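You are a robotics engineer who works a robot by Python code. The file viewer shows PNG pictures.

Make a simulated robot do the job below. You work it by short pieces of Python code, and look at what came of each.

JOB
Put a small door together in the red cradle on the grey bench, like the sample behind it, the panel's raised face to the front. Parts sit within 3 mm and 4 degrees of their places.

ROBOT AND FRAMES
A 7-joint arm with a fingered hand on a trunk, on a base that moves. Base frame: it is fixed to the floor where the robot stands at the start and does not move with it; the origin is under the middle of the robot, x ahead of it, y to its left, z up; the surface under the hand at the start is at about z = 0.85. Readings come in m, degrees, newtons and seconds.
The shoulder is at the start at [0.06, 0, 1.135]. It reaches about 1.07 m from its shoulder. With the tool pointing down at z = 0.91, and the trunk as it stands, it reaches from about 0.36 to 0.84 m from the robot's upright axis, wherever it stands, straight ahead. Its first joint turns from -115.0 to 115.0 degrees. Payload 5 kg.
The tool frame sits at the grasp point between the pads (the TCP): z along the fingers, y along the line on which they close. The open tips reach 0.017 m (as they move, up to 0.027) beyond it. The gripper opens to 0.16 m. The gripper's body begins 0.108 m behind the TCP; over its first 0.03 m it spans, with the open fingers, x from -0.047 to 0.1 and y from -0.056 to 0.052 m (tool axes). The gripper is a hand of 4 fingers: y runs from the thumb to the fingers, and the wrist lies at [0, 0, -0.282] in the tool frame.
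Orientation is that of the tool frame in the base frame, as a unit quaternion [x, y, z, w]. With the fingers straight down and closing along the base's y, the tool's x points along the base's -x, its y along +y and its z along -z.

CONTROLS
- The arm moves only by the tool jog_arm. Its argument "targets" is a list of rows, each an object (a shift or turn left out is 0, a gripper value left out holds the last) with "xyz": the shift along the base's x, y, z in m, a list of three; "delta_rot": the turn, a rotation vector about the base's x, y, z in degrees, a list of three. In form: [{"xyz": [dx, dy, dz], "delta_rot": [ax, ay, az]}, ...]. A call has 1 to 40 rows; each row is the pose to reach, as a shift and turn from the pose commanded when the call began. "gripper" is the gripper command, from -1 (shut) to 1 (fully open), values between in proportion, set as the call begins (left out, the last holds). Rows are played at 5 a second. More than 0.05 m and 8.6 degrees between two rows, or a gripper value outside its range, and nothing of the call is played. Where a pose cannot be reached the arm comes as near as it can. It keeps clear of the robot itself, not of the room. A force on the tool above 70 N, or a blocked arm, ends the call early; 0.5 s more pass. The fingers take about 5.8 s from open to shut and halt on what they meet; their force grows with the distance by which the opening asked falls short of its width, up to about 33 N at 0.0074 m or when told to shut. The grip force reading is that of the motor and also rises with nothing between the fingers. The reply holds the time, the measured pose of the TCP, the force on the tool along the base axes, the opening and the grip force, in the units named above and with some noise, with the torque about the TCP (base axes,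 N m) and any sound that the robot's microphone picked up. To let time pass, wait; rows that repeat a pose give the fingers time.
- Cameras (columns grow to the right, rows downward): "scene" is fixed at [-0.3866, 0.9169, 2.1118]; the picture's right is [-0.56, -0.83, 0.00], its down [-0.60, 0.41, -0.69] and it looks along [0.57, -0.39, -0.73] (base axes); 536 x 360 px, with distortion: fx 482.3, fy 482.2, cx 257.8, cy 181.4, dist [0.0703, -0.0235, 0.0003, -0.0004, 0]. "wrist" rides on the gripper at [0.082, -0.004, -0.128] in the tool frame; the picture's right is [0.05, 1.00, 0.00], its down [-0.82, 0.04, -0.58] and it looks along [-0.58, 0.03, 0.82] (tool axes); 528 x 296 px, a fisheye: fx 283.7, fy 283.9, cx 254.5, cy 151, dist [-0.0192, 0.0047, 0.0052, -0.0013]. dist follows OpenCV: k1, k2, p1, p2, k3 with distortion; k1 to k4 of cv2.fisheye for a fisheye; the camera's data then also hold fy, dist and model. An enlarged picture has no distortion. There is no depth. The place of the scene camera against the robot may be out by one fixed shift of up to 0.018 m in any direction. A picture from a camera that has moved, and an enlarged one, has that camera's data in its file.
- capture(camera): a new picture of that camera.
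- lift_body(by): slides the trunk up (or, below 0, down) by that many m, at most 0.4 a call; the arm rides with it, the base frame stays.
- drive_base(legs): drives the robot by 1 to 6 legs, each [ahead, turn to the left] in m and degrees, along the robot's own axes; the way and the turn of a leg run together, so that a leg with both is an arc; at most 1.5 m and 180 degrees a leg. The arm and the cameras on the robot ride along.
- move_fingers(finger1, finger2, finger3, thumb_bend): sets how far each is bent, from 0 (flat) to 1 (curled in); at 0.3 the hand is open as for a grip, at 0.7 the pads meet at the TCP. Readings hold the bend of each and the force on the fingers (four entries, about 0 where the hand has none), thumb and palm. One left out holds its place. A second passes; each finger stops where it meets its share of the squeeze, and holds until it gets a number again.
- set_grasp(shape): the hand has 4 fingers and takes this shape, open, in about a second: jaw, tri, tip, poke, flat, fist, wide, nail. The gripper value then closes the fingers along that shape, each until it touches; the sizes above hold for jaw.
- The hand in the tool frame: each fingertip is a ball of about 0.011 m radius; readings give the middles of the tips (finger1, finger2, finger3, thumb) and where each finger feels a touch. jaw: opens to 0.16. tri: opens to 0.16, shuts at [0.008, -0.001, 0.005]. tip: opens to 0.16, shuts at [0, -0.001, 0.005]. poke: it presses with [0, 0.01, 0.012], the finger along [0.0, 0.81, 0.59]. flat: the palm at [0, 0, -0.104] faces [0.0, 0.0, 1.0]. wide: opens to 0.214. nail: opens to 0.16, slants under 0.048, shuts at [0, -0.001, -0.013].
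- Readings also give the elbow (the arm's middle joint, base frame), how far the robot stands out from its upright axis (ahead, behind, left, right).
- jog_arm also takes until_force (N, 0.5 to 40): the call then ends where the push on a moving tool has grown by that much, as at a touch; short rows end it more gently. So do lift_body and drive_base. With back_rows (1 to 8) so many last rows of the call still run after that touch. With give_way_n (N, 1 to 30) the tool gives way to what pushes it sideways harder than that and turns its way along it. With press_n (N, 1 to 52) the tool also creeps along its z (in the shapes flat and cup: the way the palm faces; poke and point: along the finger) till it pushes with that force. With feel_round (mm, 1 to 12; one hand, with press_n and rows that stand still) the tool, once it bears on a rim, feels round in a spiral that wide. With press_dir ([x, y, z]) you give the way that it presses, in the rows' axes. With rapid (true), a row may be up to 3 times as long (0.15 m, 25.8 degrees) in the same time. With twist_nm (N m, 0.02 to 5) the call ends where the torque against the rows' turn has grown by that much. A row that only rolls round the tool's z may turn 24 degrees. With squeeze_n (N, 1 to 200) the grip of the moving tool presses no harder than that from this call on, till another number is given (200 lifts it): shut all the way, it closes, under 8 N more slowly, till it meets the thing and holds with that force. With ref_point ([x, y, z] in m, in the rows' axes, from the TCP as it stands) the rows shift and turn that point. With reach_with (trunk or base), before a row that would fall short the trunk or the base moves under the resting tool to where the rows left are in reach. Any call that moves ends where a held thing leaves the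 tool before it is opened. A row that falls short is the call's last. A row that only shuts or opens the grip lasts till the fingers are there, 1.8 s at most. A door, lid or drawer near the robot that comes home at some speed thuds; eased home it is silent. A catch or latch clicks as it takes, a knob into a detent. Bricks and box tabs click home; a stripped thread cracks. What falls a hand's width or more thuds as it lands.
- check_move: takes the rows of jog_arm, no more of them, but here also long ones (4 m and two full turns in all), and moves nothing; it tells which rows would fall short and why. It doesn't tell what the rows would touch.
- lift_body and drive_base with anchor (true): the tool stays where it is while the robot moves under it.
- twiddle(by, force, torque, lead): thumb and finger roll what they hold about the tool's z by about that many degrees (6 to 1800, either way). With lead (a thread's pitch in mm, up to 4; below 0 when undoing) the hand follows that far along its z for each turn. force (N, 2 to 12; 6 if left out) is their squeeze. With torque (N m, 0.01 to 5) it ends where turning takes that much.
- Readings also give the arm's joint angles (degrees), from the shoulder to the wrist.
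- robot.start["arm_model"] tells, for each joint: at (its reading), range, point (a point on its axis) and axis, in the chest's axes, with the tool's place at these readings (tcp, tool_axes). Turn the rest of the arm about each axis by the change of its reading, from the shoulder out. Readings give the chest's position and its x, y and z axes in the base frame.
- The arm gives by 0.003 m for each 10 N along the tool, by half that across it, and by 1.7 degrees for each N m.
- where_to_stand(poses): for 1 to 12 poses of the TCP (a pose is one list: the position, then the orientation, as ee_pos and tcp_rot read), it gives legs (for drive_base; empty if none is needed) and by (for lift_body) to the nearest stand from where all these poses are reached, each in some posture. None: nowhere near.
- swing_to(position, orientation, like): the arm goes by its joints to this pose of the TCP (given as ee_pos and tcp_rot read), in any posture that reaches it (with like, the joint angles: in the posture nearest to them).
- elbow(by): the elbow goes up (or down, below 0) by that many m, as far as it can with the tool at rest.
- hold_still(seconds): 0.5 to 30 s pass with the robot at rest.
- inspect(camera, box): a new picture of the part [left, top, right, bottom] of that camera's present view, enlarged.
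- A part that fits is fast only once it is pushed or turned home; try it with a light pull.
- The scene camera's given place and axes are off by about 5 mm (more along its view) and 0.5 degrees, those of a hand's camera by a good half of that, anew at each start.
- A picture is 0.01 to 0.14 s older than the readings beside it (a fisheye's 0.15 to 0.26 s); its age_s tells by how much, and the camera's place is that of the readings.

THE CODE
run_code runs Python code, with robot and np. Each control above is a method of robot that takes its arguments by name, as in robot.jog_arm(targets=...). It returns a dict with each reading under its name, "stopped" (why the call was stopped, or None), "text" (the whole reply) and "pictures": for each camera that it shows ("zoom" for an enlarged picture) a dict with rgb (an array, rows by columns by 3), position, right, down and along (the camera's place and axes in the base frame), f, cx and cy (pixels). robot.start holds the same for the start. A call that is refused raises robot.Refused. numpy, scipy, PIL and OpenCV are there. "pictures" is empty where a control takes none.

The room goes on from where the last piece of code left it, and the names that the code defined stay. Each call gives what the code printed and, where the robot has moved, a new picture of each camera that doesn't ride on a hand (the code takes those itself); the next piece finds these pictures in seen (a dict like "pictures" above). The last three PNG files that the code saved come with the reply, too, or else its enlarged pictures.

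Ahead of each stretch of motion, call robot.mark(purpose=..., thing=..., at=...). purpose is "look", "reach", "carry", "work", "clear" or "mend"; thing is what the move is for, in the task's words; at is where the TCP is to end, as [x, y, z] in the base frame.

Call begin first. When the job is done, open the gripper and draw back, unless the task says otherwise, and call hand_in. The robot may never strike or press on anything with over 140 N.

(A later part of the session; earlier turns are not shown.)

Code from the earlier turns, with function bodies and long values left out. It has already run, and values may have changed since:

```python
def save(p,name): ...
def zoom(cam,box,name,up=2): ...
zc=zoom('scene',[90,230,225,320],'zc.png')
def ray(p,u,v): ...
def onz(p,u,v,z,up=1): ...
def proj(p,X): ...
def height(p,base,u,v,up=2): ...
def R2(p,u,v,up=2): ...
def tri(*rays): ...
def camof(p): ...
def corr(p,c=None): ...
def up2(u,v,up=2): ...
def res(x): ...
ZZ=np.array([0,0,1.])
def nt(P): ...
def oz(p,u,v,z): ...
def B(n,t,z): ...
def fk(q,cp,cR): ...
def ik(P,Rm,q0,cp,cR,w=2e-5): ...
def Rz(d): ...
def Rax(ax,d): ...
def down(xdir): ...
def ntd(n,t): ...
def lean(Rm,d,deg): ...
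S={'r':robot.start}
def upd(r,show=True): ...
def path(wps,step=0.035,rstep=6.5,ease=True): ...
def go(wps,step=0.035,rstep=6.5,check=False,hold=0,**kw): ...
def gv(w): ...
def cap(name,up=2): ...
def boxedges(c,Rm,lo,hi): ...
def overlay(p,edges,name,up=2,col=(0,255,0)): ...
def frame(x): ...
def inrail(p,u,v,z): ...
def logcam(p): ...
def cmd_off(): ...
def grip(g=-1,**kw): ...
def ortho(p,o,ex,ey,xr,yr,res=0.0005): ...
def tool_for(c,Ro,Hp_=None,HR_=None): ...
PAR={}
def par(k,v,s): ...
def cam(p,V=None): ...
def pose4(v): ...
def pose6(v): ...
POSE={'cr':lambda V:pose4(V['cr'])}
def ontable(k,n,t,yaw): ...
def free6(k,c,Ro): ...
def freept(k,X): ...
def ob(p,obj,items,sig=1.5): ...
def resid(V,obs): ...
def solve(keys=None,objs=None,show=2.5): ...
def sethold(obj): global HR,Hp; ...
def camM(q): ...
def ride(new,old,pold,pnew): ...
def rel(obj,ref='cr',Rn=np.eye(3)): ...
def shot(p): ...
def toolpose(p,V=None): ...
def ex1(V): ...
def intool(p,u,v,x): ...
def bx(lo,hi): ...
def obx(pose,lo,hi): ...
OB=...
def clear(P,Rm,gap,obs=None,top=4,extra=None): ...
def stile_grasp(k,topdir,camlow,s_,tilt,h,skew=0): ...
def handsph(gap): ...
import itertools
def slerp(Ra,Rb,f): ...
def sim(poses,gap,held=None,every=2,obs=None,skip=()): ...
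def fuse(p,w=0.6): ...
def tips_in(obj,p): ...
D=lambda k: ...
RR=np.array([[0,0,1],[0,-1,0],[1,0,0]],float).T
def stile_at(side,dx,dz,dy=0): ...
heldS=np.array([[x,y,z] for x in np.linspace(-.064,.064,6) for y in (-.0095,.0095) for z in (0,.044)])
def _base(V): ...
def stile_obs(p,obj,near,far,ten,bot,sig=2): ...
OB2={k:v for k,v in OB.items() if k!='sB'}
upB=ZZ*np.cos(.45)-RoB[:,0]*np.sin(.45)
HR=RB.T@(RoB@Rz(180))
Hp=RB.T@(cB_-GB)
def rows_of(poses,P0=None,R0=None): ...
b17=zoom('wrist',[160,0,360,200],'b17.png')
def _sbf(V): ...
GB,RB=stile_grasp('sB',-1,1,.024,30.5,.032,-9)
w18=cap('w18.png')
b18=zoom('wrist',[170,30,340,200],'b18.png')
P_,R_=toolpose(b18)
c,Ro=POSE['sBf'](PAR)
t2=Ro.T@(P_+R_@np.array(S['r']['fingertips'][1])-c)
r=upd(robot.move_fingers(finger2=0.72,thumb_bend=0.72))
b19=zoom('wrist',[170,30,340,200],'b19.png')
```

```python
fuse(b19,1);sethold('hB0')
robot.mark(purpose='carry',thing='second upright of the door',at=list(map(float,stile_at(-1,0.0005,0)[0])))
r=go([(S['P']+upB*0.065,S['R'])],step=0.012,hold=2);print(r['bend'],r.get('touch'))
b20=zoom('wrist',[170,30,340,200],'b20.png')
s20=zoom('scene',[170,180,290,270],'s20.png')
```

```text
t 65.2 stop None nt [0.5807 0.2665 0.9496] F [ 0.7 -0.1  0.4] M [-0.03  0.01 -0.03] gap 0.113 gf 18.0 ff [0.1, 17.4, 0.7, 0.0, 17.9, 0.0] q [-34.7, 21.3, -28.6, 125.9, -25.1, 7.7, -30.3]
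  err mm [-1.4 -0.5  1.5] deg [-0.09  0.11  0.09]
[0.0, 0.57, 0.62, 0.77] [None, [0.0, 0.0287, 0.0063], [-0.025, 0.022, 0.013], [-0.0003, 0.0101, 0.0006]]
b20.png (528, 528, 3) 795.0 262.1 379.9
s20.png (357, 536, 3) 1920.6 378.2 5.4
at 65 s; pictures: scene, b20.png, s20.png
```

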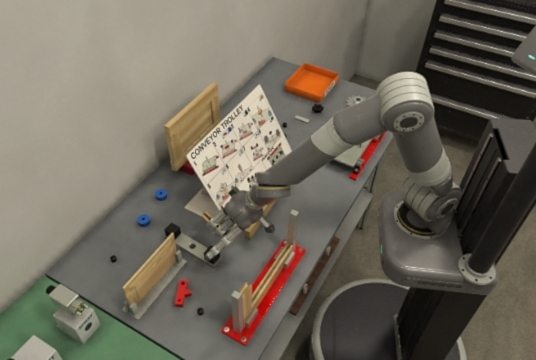

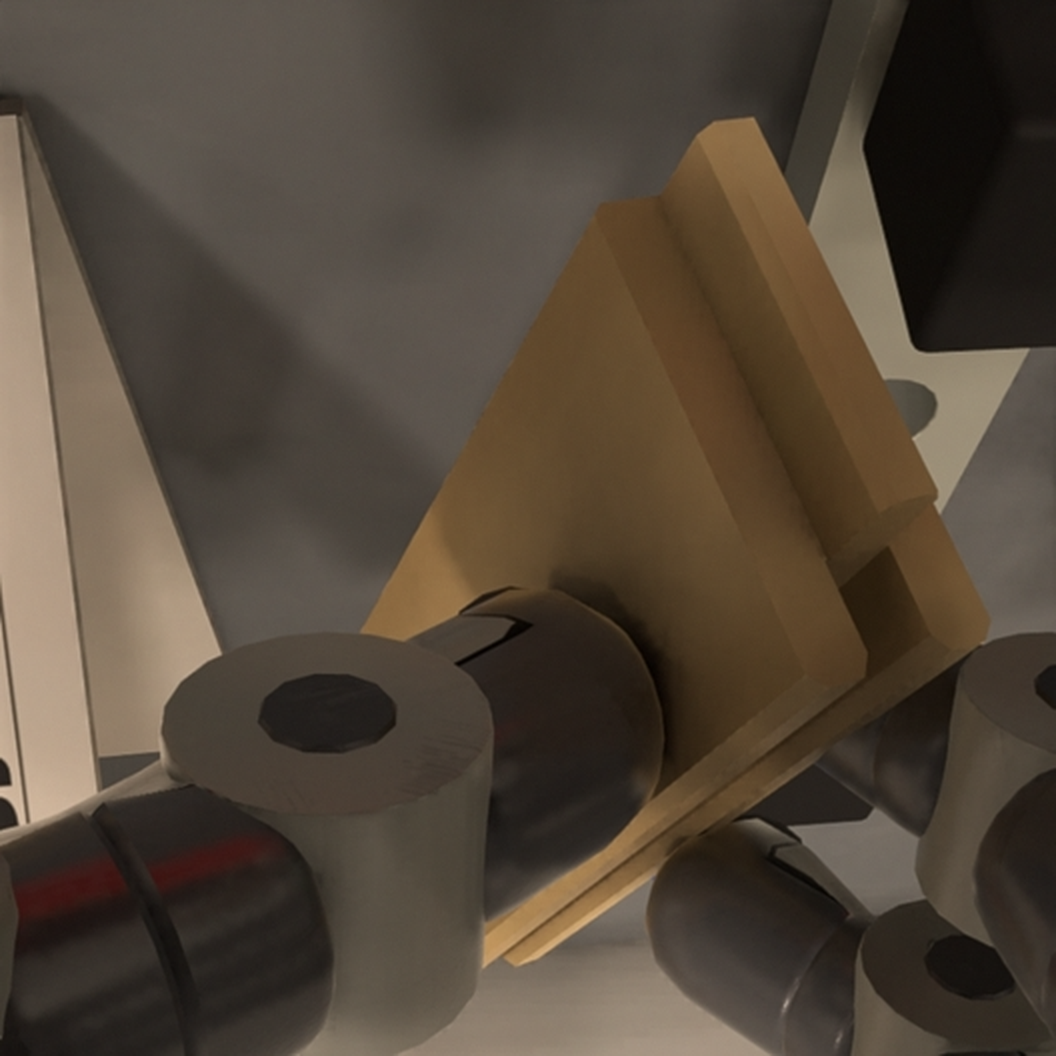

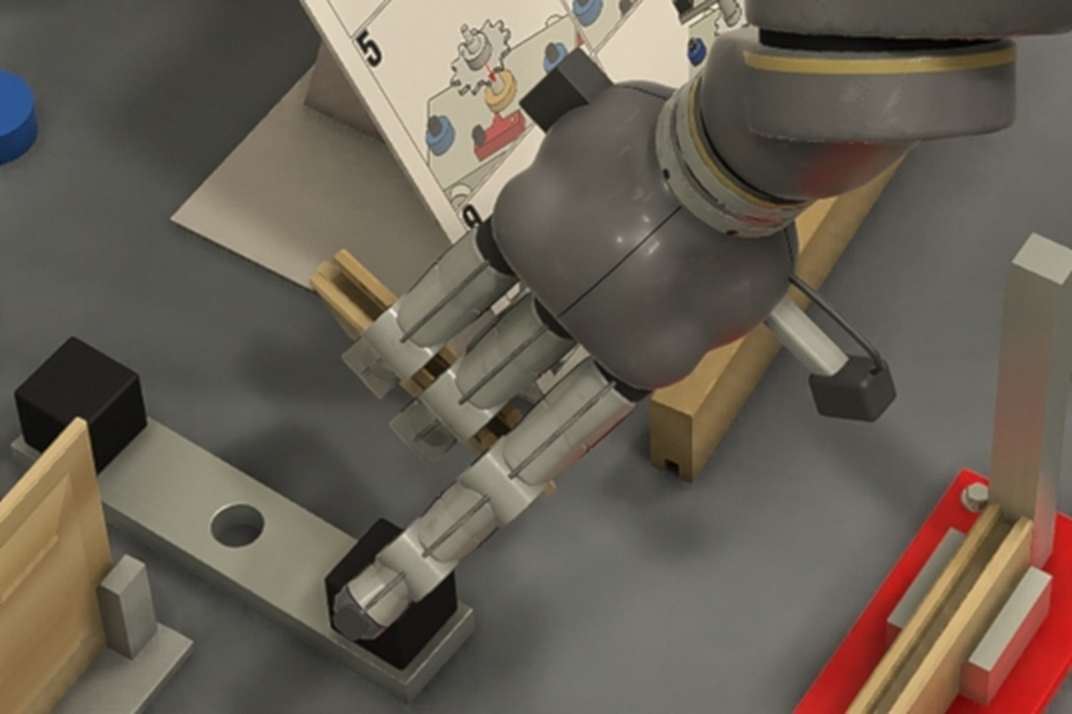

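```python
free6('hB1',S['P']+S['R']@Hp,S['R']@HR)
stile_obs(b20,'hB1',[(803,676),(824,690),None,(950,653),(986,642),(991,622)],[None,None,(523,966),None],[(890,503),(927,496)],[(716,121),(753,117)])
ob(b20,'hB1',[(600,203,'Ls,W-.0005,0'),(363,632,'0,W,0',0),(866,655,'Ls,gw,H-ch')],3)
solve(['hB1'],['hB1']);rel('hB1','sBf');tips_in('hB1',b20)
fuse(b20,1);sethold('hB1');print('stile y in tool',HR[:,1])
print('pawl',oz(zc,672,588,.865),oz(zc,772,396,.865),oz(zc,803,500,.865),'cap',oz(zc,873,640,.865))
Pq,Rq=stile_at(-1,.002,.01);print('pinch placing',ik(Pq,Rq,np.array([-34,42,-7,94,-63,123,-160.]),np.array(S['r']['chest position']),np.array(S['r']['chest axes']).T))
IDLE=set()
for n_,t_,yw in [(.487,.33,0),(.49,.35,0),(.49,.36,10),(.485,.36,0),(.49,.38,0),(.495,.38,15)]:
    ontable('sB2',n_,t_,yw);G2,R2_=stile_grasp('sB2',1,1,.019,30.5,.0285,-8)
    c,Ro=POSE['sB2'](PAR);Pp_,Rp_=tool_for(c,Ro)
    IDLE=set();a_=clear(G2,R2_,.04,OB2,4);IDLE={'f1'};print(n_,t_,yw,a_,clear(Pp_,Rp_,.045,OB2,4))
```

```text
big hB1 Ls+tl,-tw+tc,H-gd [927. 496.] [ 6.8 -3.2]
cost 13.3 n 13
hB1 in sBf [36.86 -4.16 63.72] [16.88 -5.94 -9.57]
[[ 86.8 -86.3  69.1]
 [ 23.9 -18.1  33.7]
 [  1.2  -7.9  51.7]
 [ 23.3  16.7  30.8]]
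[[2114.  541.]
 [ 843.  654.]
 [ 734.  905.]
 [ 528.  712.]]
stile y in tool [-0.0196 -0.8795 -0.4754]
pawl [0.5872 0.521  0.865 ] [0.6036 0.4389 0.865 ] [0.5681 0.4684 0.865 ] cap [0.514  0.5011 0.865 ]
pinch placing (array([ -23.2044,   46.1476,   -7.6741,   86.6072,  -56.4337,  130.6865,
       -170.151 ]), np.float64(3.0071523012366905e-06))
0.487 0.33 0 [(5.0, 'table', 'f10'), (6.7, 'stL', 'body'), (8.6, 'rail', 'th1'), (13.3, 'plate', 'th0')] [(-32.3, 'stL', 'wrist'), (-24.7, 'rail', 'th1'), (-20.5, 'postL', 'wrist'), (-8.8, 'plate', 'th0')]
0.49 0.35 0 [(5.0, 'table', 'f10'), (9.7, 'stL', 'body'), (10.4, 'rail', 'th1'), (15.4, 'postL', 'body')] [(-35.2, 'stL', 'wrist'), (-34.4, 'postL', 'wrist'), (-21.8, 'rail', 'th1'), (-7.8, 'plate', 'th0')]
0.49 0.36 10 [(-8.1, 'stL', 'body'), (-3.0, 'postL', 'body'), (5.0, 'table', 'f10'), (6.2, 'rail', 'th1')] [(-38.5, 'stL', 'body'), (-24.4, 'rail', 'th1'), (-21.0, 'postL', 'cam'), (-8.5, 'plate', 'th0')]
0.485 0.36 0 [(4.6, 'stL', 'body'), (5.0, 'table', 'f10'), (6.8, 'postL', 'body'), (7.2, 'rail', 'th1')] [(-30.5, 'postL', 'wrist'), (-28.8, 'stL', 'wrist'), (-23.4, 'rail', 'th1'), (-10.6, 'plate', 'th0')]
0.49 0.38 0 [(4.1, 'stL', 'th1'), (5.0, 'table', 'f10'), (8.9, 'postL', 'body'), (10.3, 'rail', 'th1')] [(-33.4, 'postL', 'wrist'), (-29.1, 'stL', 'body'), (-21.9, 'rail', 'th1'), (-7.8, 'plate', 'th0')]
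0.495 0.38 15 [(-11.3, 'stL', 'body'), (-10.6, 'postL', 'body'), (5.0, 'table', 'f10'), (7.7, 'rail', 'th1')] [(-38.4, 'stL', 'body'), (-30.8, 'postL', 'body'), (-21.8, 'rail', 'th1'), (-5.8, 'plate', 'th0')]
at 65 s; pictures: none, as the robot has not moved
```

```python
OB2['pawl']=bx([.56,.43,.852],[.61,.53,.866]);OB2['cap']=bx([.505,.492,.852],[.523,.51,.867]);OB['pawl']=OB2['pawl']
OB3={k:v for k,v in OB2.items() if k!='table'};out=[]
for n_,t_,yw in itertools.product(np.arange(.48,.585,.015),np.arange(.26,.41,.015),range(80,181,10)):
    ontable('sB2',n_,t_,yw);G2,R2_=stile_grasp('sB2',1,1,.019,30.5,.0285,-8)
    c,Ro=POSE['sB2'](PAR);Pp_,Rp_=tool_for(c,Ro)
    IDLE=set();a_=clear(G2,R2_,.04,OB3,1,(['held']*len(heldS),c+heldS@Ro.T,np.zeros(len(heldS))))
    if a_[0][0]<3: continue
    IDLE={'f1'};b_=clear(Pp_,Rp_,.02,OB3,1);out.append((min(a_[0][0],b_[0][0]),round(n_,3),round(t_,3),yw,a_,b_))
out.sort(reverse=True)
for o in out[:10]+[o for o in out if o[3]<=110][:5]: print(o)
print(clear(Pp_,Rp_,.02,{'table':OB['table']}))
```

```text
(7.2, np.float64(0.525), np.float64(0.365), 120, [(16.0, 'lever', 'held')], [(7.2, 'rail', 'f10')])
(6.9, np.float64(0.525), np.float64(0.365), 130, [(16.0, 'plate', 'f10')], [(6.9, 'rail', 'f10')])
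(6.9, np.float64(0.525), np.float64(0.35), 130, [(7.6, 'lever', 'held')], [(6.9, 'rail', 'f10')])
(6.9, np.float64(0.51), np.float64(0.365), 140, [(6.9, 'plate', 'f10')], [(6.9, 'rail', 'f10')])
(6.9, np.float64(0.51), np.float64(0.35), 150, [(9.5, 'plate', 'f10')], [(6.9, 'rail', 'f10')])
(6.9, np.float64(0.51), np.float64(0.335), 150, [(9.5, 'plate', 'f10')], [(6.9, 'rail', 'f10')])
(6.9, np.float64(0.51), np.float64(0.32), 150, [(9.6, 'plate', 'f10')], [(6.9, 'rail', 'f10')])
(6.9, np.float64(0.51), np.float64(0.305), 150, [(9.6, 'plate', 'f10')], [(6.9, 'rail', 'f10')])
(6.2, np.float64(0.525), np.float64(0.35), 140, [(14.3, 'lever', 'held')], [(6.2, 'lever', 'th0')])
(5.8, np.float64(0.51), np.float64(0.365), 130, [(5.8, 'plate', 'f10')], [(6.9, 'rail', 'f10')])
(-0.0, np.float64(0.51), np.float64(0.38), 90, [(10.4, 'stL', 'f12')], [(-0.0, 'stL', 'f11')])
(-0.8, np.float64(0.525), np.float64(0.395), 90, [(4.1, 'stL', 'body')], [(-0.8, 'rail', 'cam')])
(-3.2, np.float64(0.555), np.float64(0.395), 110, [(4.6, 'pawl', 'held')], [(-3.2, 'postR', 'wrist')])
(-3.2, np.float64(0.555), np.float64(0.38), 110, [(5.7, 'cube', 'th0')], [(-3.2, 'postR', 'wrist')])
(-5.1, np.float64(0.525), np.float64(0.38), 90, [(10.5, 'lever', 'held')], [(-5.1, 'postR', 'wrist')])
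[(2.2, 'table', 'f10')]
at 65 s; pictures: none, as the robot has not moved
```

```python
IDLE={'f1'}
for dz in (0,.13,.2):
    print(dz,ik(Pq,Rq,np.array([-34,42,-7,94,-63,123,-150.]),np.array(S['r']['chest position'])+ZZ*dz,np.array(S['r']['chest axes']).T))
print(nt(Pq),clear(*stile_at(-1,.0005,0),.0175,OB2))
import copy
Ssave=dict(S);S['r']=dict(S['r']);S['r']['chest position']=list(np.array(S['r']['chest position'])+ZZ*.14);S['P']=S['P']+ZZ*.14
PfR,RfR=stile_at(-1,0.02,0.03);R0=S['R'].copy()
wp=[(B(.50,.29,1.10),slerp(R0,RfR,.45)),(B(.42,.285,1.075),slerp(R0,RfR,.92)),(PfR,RfR)]
ps=path(wp,.02,6);sim(ps,.0175,heldS,skip=('sB',));S.update(Ssave)
```

```text
0 (array([ -21.8403,   46.0321,   -5.6925,   86.6077,  -57.4234,  130.9577,
       -169.3382]), np.float64(4.328881429399906e-06))
0.13 (array([ -19.4645,   59.2955,   -2.2693,   83.5417,  -48.738 ,  115.484 ,
       -156.4175]), np.float64(2.221127433027623e-06))
0.2 (array([ -18.3827,   67.5763,   -0.7015,   79.0706,  -46.8698,  110.2961,
       -152.056 ]), np.float64(2.7742773618503963e-06))
[0.4105 0.2291 0.9912] [(16.3, 'postR', 'th0'), (42.3, 'rail', 'f30'), (72.8, 'stL', 'body'), (82.3, 'plate', 'f30')]
0 [0.577 0.27  1.09 ] [-29.  20. -23. 125. -24.  11. -36.] 0.0 [(53.1, 'card', 'held'), (119.0, 'postR', 'cam'), (139.0, 'panel', 'held')]
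2 [0.559 0.276 1.095] [-16.  19.  -9. 120. -18.  26. -59.] 0.0 [(74.0, 'card', 'held'), (130.7, 'panel', 'held'), (131.5, 'stL', 'f10')]
4 [0.54  0.282 1.098] [-12.  21.  -3. 114. -16.  40. -75.] 0.0 [(94.2, 'card', 'held'), (110.4, 'stL', 'f10'), (122.0, 'postL', 'f10')]
6 [0.522 0.286 1.099] [-10.  23.  -0. 109. -18.  54. -88.] 0.0 [(96.7, 'stL', 'f10'), (110.6, 'postL', 'f10'), (113.8, 'card', 'held')]
8 [0.505 0.289 1.1  ] [ -9.  27.   2. 103. -22.  67. -99.] 0.0 [(92.9, 'stL', 'f10'), (108.8, 'postL', 'f10'), (110.7, 'postR', 'held')]
10 [0.487 0.292 1.099] [  -9.   32.    3.   97.  -26.   80. -109.] 0.0 [(98.3, 'stL', 'f10'), (106.3, 'postR', 'held'), (115.3, 'postL', 'f10')]
12 [0.467 0.295 1.097] [ -11.   37.    4.   92.  -32.   92. -118.] 0.0 [(98.0, 'postR', 'held'), (106.9, 'stL', 'f10'), (124.6, 'postL', 'f10')]
14 [0.447 0.296 1.092] [ -12.   42.    5.   87.  -38.  103. -128.] 0.0 [(87.5, 'postR', 'held'), (103.0, 'stL', 'f31'), (105.2, 'rail', 'held')]
16 [0.43  0.293 1.085] [ -14.   47.    6.   83.  -45.  114. -139.] 0.0 [(76.2, 'postR', 'held'), (89.2, 'rail', 'held'), (93.9, 'stL', 'f31')]
18 [0.42  0.285 1.075] [ -16.   52.    6.   79.  -53.  124. -151.] 0.0 [(62.3, 'postR', 'held'), (80.8, 'rail', 'held'), (89.3, 'stL', 'f31')]
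20 [0.413 0.266 1.044] [ -16.   56.    6.   80.  -55.  123. -154.] 0.0 [(39.3, 'postR', 'held'), (51.8, 'rail', 'held'), (81.3, 'stL', 'f32')]
22 [0.411 0.25  1.016] [ -15.   59.    6.   81.  -55.  121. -154.] 0.0 [(23.0, 'postR', 'held'), (25.6, 'rail', 'held'), (65.6, 'plate', 'held')]
23 [0.411 0.247 1.011] [ -15.   60.    6.   81.  -56.  121. -154.] 0.0 [(20.0, 'postR', 'held'), (20.9, 'rail', 'held'), (60.9, 'plate', 'held')]
at 65 s; pictures: none, as the robot has not moved
```

```python
robot.mark(purpose='carry',thing='second upright of the door',at=list(map(float,stile_at(-1,0.0005,0)[0])))
r=upd(robot.lift_body(by=0.14))
ck=robot.check_move(targets=rows_of(path(wp,.02,6)))['text'];print(ck)
if 'every row' in ck and r['finger forces'][1]>10:
    r=go(wp,step=.02,rstep=6,hold=2);print(r['bend'],r.get('touch'))
w21=cap('w21.png');logcam(w21)
b21=zoom('wrist',[180,30,350,200],'b21.png')
s21=zoom('scene',[235,190,340,280],'s21.png')
```

```text
t 67.5 stop None nt [0.5814 0.2677 1.0887] F [-0.5  0.6 -0.2] M [-0.02  0.04  0.  ] gap 0.1124 gf 18.4 ff [0.1, 18.0, 0.7, 0.0, 17.9, 0.0] q [-35.3, 21.6, -29.2, 125.9, -23.3, 7.4, -31.7]
every row is in reach
fingertips at the last pose, as now bent (base frame): [[0.155, 0.392, 1.076], [0.232, 0.388, 1.014], [0.234, 0.409, 0.991], [0.265, 0.401, 1.014]]
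t 73.0 stop None nt [0.4111 0.2459 1.0118] F [-0.8  0.4  0.2] M [-0.02 -0.02  0.  ] gap 0.1124 gf 19.1 ff [0.1, 18.1, 1.2, 0.0, 17.9, 0.0] q [-13.4, 59.3, 8.5, 81.8, -56.9, 120.4, -152.8]
  err mm [ 0.5 -1.2  0.6] deg [ 0.2  -0.19 -0.09]
[0.0, 0.57, 0.62, 0.77] [None, [0.0002, 0.0282, 0.0067], [-0.026, 0.0234, 0.0129], [0.0005, 0.0106, 0.0]]
cam in tool [ 0.0797 -0.0033 -0.1272] [-28.1458 -26.7395  84.0858]
b21.png (528, 528, 3) 793.9 228.7 380.8
s21.png (357, 536, 3) 1920.6 149.9 -34.2
at 73 s; pictures: scene, w21.png, b21.png, s21.png
```

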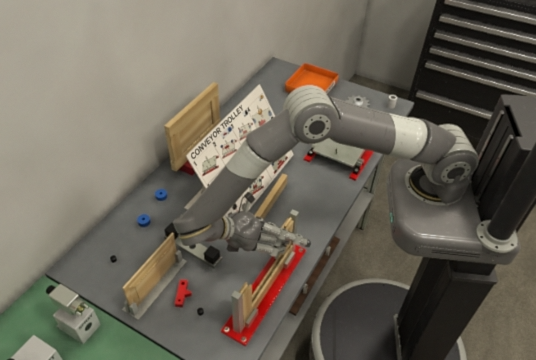

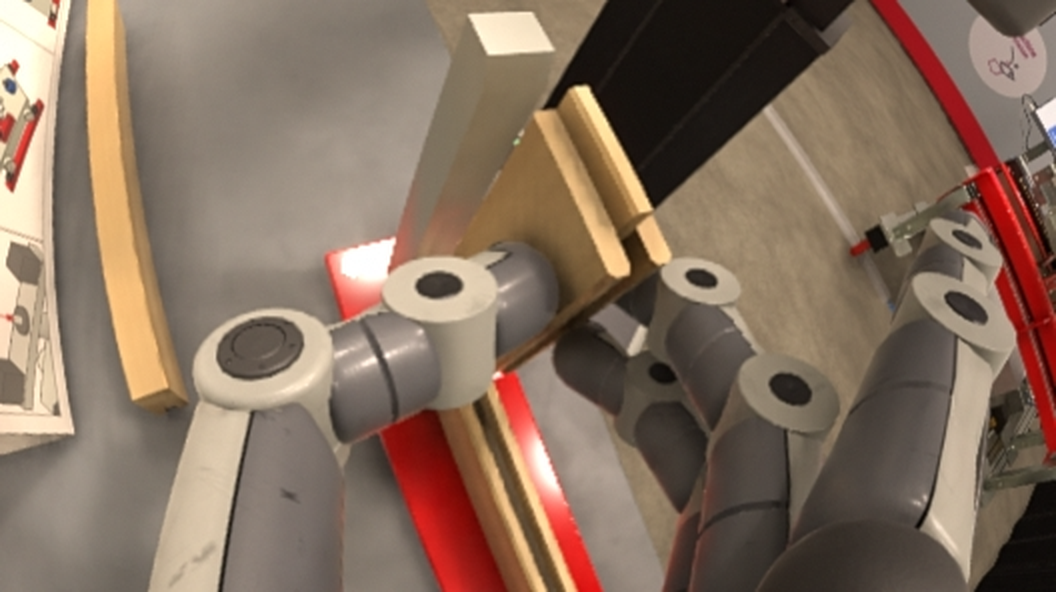

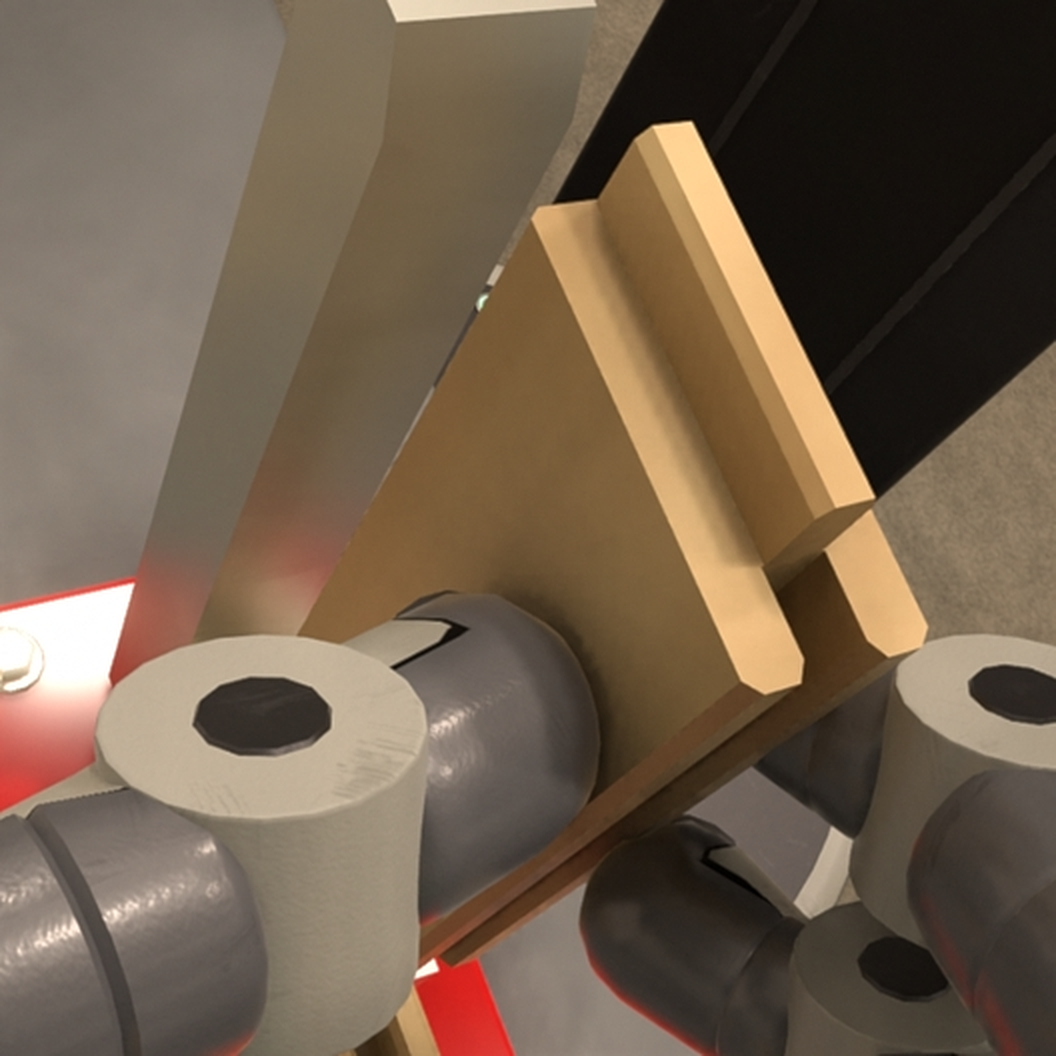

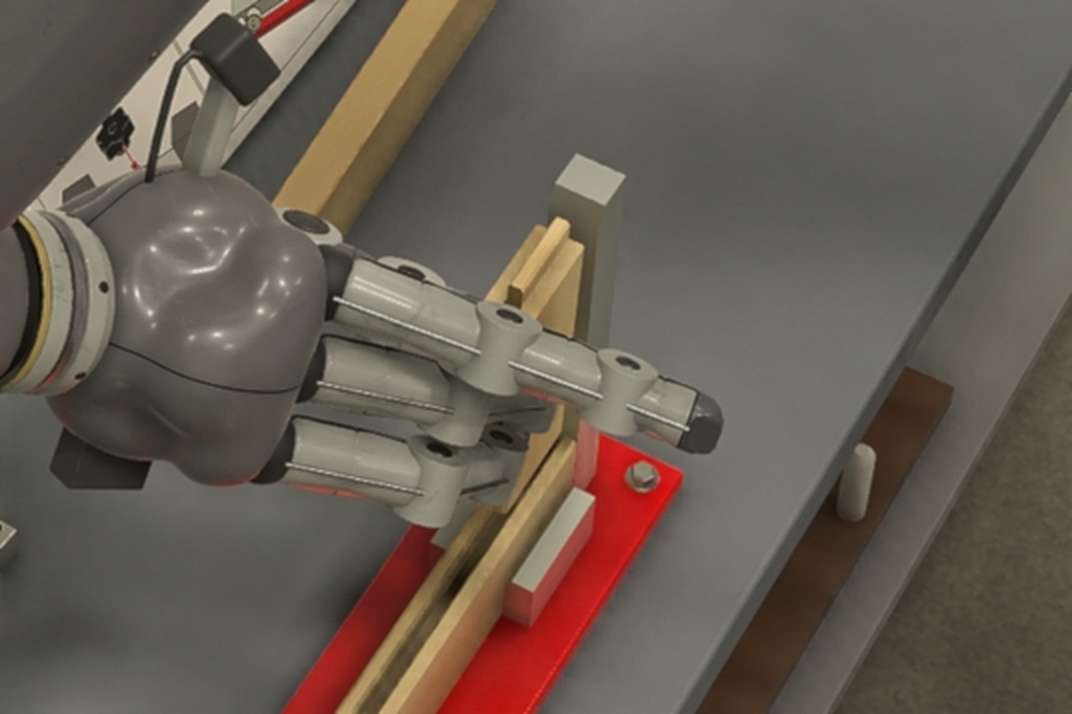

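```python
p21=zoom('wrist',[190,0,310,120],'p21.png')
c21=zoom('wrist',[195,170,315,290],'c21.png')
s21b=zoom('scene',[245,205,335,265],'s21b.png')
```

```text
p21.png (528, 528, 3) 1065.7 283.5 644.5
c21.png (528, 528, 3) 1103.8 261.5 -74.2
s21b.png (357, 536, 3) 2875.7 76.2 -140.5
at 73 s; pictures: p21.png, c21.png, s21b.png
```

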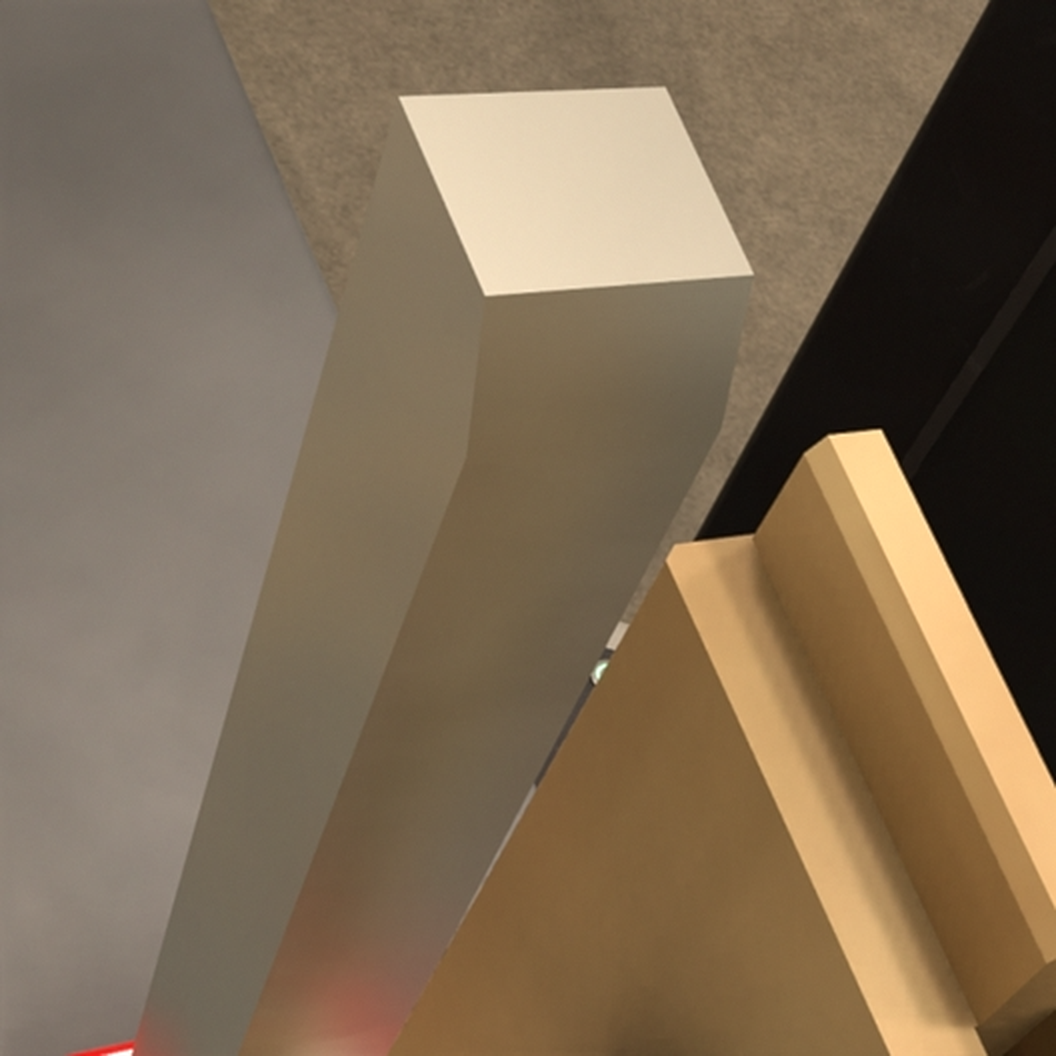

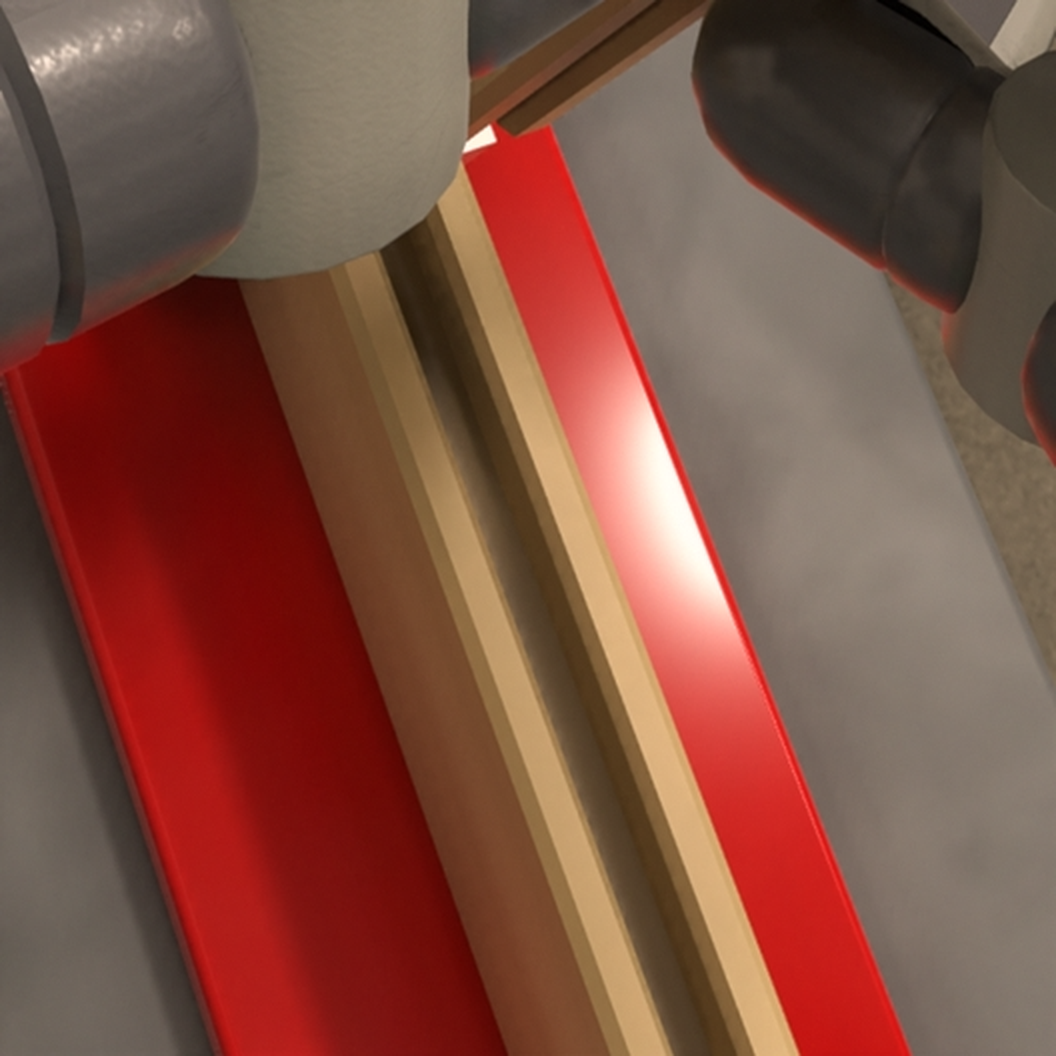

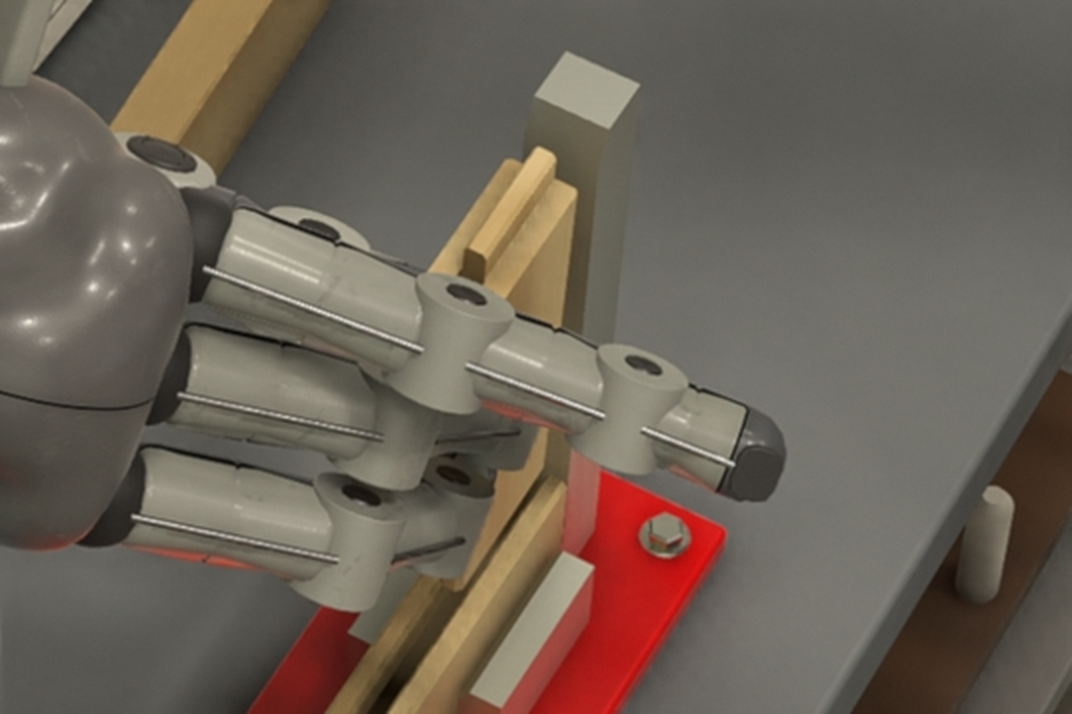

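```python
ob(p21,'cr',[(399,97,'-Lp-dp,-wp,hp'),(666,87,'-Lp-dp,wp,hp'),(485,296,'-Lp-cp,-wp,hp'),(753,274,'-Lp-cp,wp,hp'),(136,1040,'-Lp-dp,-wp,.1',2),(241,1050,'-Lp,-wp,.1',2),(535,787,'-Lp,wp,.1',2)],2)
ob(c21,'cr',[(497,141,'-g0,go,hg')])
ob(c21,'base',[(243,285,'0,-W,0',0),(508,1055,'0,-W,0',0),(622,1055,'0,-W+ch,H',0),(661,1055,'0,-gw-ch,H',0),(753,1055,'0,gw+ch,H',0),(799,1055,'0,W,H-ch',0),(467,175,'0,W,H-ch',0),(438,205,'0,gw+ch,H',0)])
free6('hB2',S['P']+S['R']@Hp,S['R']@HR)
stile_obs(b21,'hB2',[(740,681),(763,695),(801,684),(888,657),(922,647),(927,627)],[None,None,None,None],[(833,509),(869,502)],[(652,126),(691,121)])
ob(b21,'hB2',[(299,633,'0,W,.0008',0),(531,216,'Ls,W,.0008'),(804,661,'Ls,gw,H-ch'),(867,643,'Ls,-gw,H-ch')],2)
ob(c21,'hB2',[(513,135,'-Ls,-gw-ch,H'),(498,122,'-Ls,-gw,H-ch')],2.5)
ob(s21b,'hB2',[(577,191,'Ls,-W,.0008'),(506,158,'Ls,W-.0004,.0004'),(463,584,'-Ls,-W,H-ch')],3)
solve(['hB2',shot(b21)],['hB2','base','cr']);print(PAR[shot(b21)]*1000);rel('hB2','cr',RR)
fuse(b21,1);sethold('hB2')
r=go([stile_at(-1,0.0025,0.013,0.0)],step=.005,rstep=2.5,hold=2)
b22=zoom('wrist',[180,30,350,200],'b22.png')
p22=zoom('wrist',[210,0,350,140],'p22.png')
c22=zoom('wrist',[195,170,315,290],'c22.png')
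s22=robot.inspect(camera='scene',box=[245,205,335,265])['pictures']['zoom']
```

```text
big cr g1,gi+cg,hg [409.  41.] [-2. -4.]
  big cr Lp,wp,.1 [353. 170.] [5.1]
  big base 0,-W,0 [243. 285.] [4.7]
  big base 0,-W+ch,H [ 622. 1055.] [-4.8]
cost 84.6 n 185
[ 1.5994 -3.2691  1.269   0.7454 -5.4356 -3.9188]
hB2 in cr [-123.52    1.49  127.91] [-0.91  0.27  0.67]
t 74.9 stop None nt [0.4125 0.2309 0.9969] F [ 0.5 -0.6 -0.3] M [-0.02 -0.01 -0.01] gap 0.1124 gf 19.2 ff [0.1, 18.1, 1.2, 0.1, 18.0, 0.1] q [-12.0, 60.6, 8.3, 82.2, -56.2, 118.2, -152.2]
  err mm [1.9 1.6 2.8] deg [-0.02 -0.03 -0.19]
b22.png (528, 528, 3) 793.9 228.7 380.8
p22.png (528, 528, 3) 906.7 165.8 563.0
c22.png (528, 528, 3) 1103.8 261.5 -74.2
at 75 s; pictures: scene, b22.png, p22.png, c22.png
```

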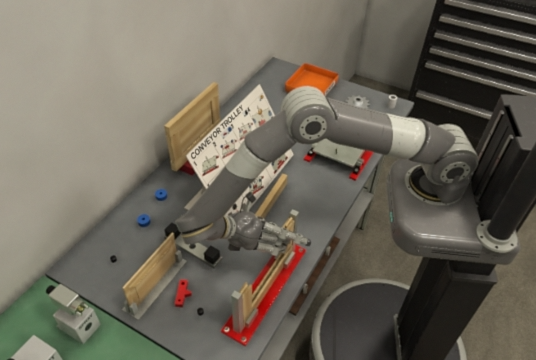

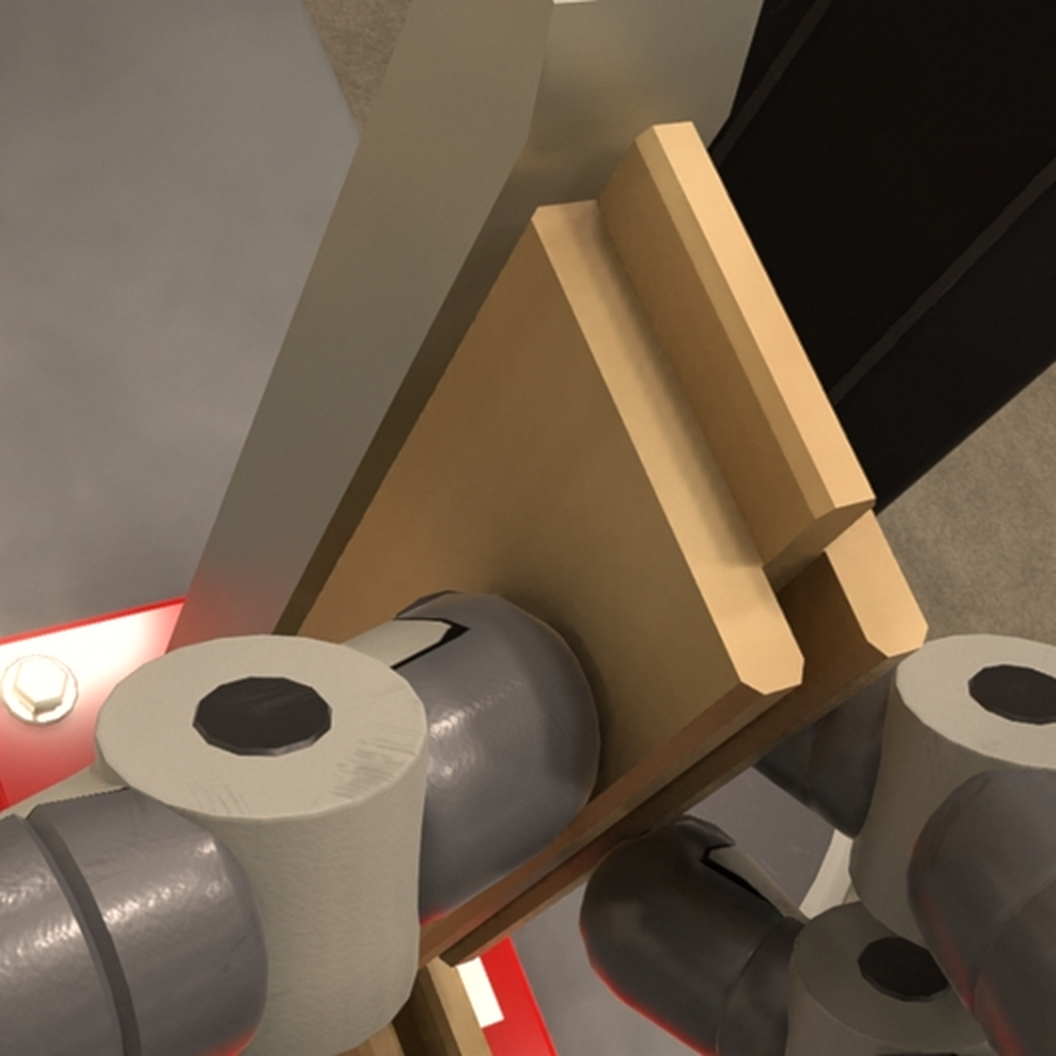

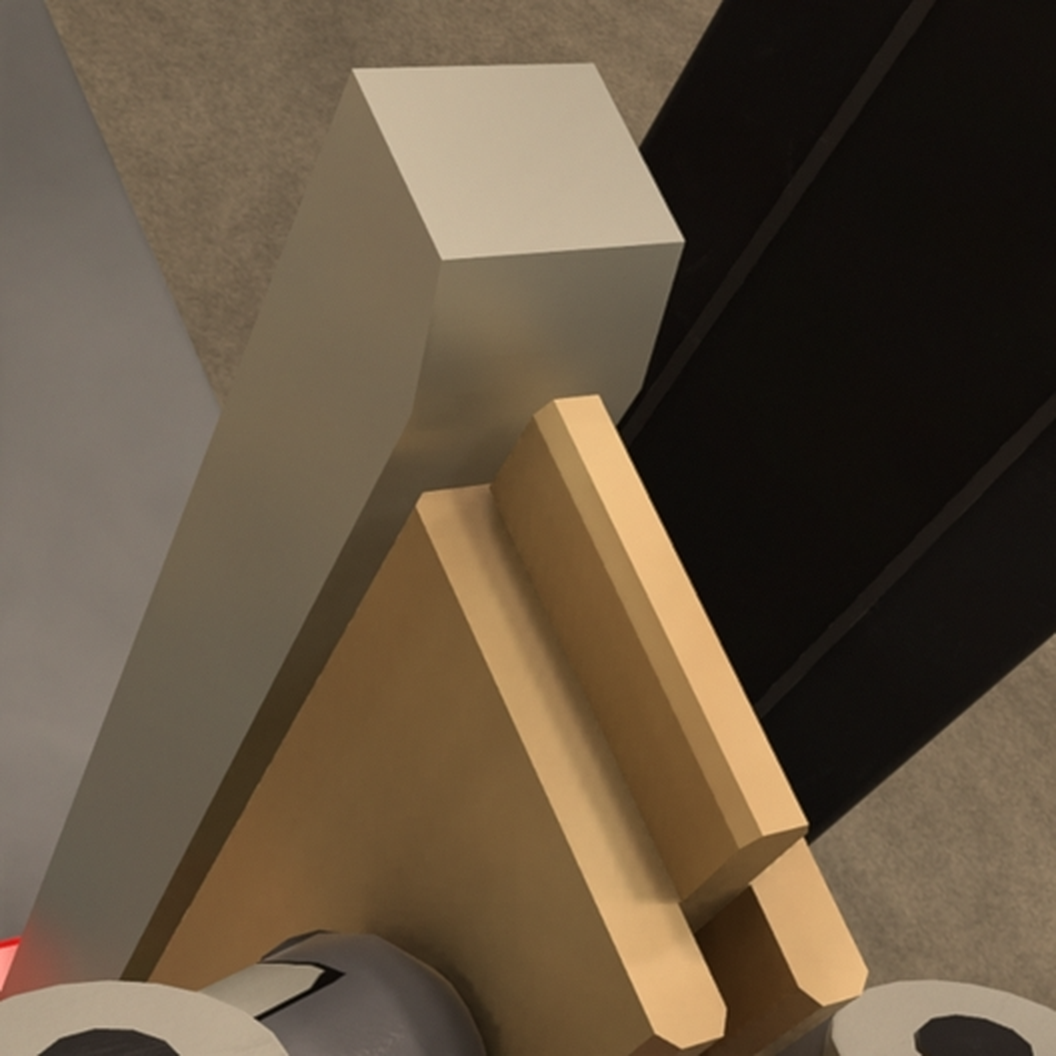

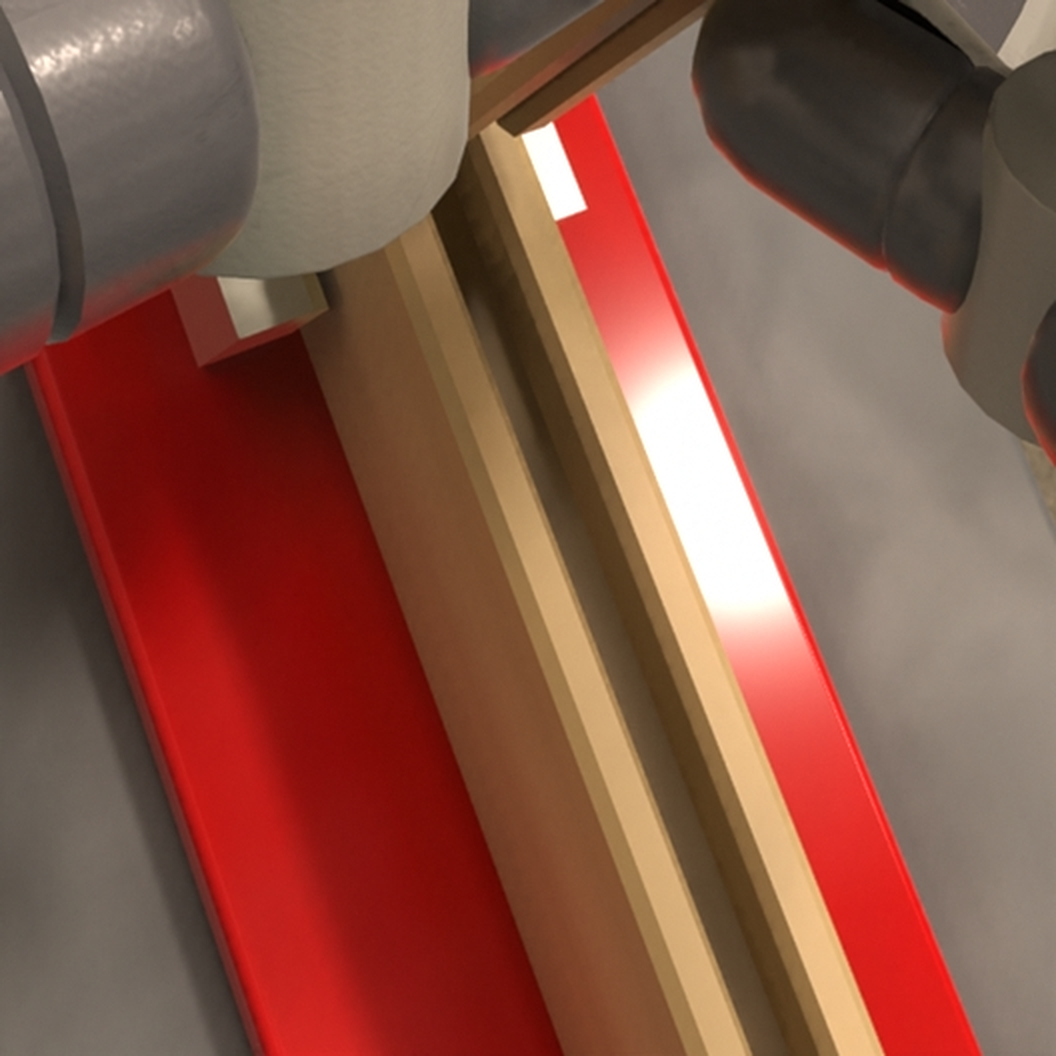

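```python
ride('hB3','hB2',b21,b22)
ob(p22,'cr',[(352,69,'-Lp-dp,-wp,hp'),(594,64,'-Lp-dp,wp,hp'),(441,261,'-Lp-cp,-wp,hp'),(685,240,'-Lp-cp,wp,hp'),(21,940,'-Lp-dp,-wp,.1',2),(120,980,'-Lp,-wp,.1',2),(619,427,'-Lp,wp,.1',2)],2)
ob(c22,'cr',[(588,208,'-g0,go,hg'),(240,338,'-g0,-go,hg'),(199,367,'-g0,-go,0'),(314,310,'-g0,-gi-cg,hg')])
ob(c22,'base',[(563,1055,'0,-W,0',0),(699,1055,'0,-W+ch,H',0),(742,1055,'0,-gw-ch,H',0),(837,1055,'0,gw+ch,H',0),(886,1055,'0,W,H-ch',0),(556,222,'0,W,H-ch',0),(481,135,'0,gw+ch,H',0)])
solve([shot(b22)],['base','cr'],show=5);print(PAR[shot(b22)]*1000);rel('hB3','cr',RR)
fuse(b22,1);sethold('hB3')
robot.mark(purpose='work',thing='second upright of the door',at=list(map(float,stile_at(-1,0.0005,0)[0])))
z0=S['r']['ee_pos'][2]
r=go([stile_at(-1,0.001,0.0095,0.0),stile_at(-1,0.0003,-0.004,0.0)],step=.002,until_force=6)
print(S['P'][2]-z0,r.get('touch'))
b23=zoom('wrist',[180,30,350,200],'b23.png')
c23=zoom('wrist',[195,170,315,290],'c23.png')
s23=zoom('scene',[245,205,335,265],'s23.png')
```

```text
cost 83.6 n 184
[ 0.2449 -2.3664  0.8223  1.858  -3.0502 -1.4717]
hB3 in cr [-136.47   -1.02  112.34] [-0.07  0.17  0.03]
t 77.5 stop stopped in row 10: the force on the tool changed by as much as was asked; the commanded pose now lies on the row's line, as far along as the tool got nt [0.4111 0.2298 0.9821] F [0.5 1.8 0.2] M [ 0.01 -0.05  0.11] gap 0.1415 gf 7.4 ff [0.1, 6.7, 0.0, 0.1, 7.5, 0.1] q [-11.5, 61.5, 8.6, 82.6, -55.4, 116.1, -151.2]
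  err mm [0.5 2.7 5. ] deg [ 0.32  0.31 -0.08]
-0.014800000000000035 [None, [-0.0012, 0.0076, 0.0039], None, [0.0021, -0.0173, 0.0131]]
b23.png (528, 528, 3) 793.9 228.7 380.8
c23.png (528, 528, 3) 1103.8 261.5 -74.2
s23.png (357, 536, 3) 2875.7 76.2 -140.5
at 78 s; pictures: scene, b23.png, c23.png, s23.png
```

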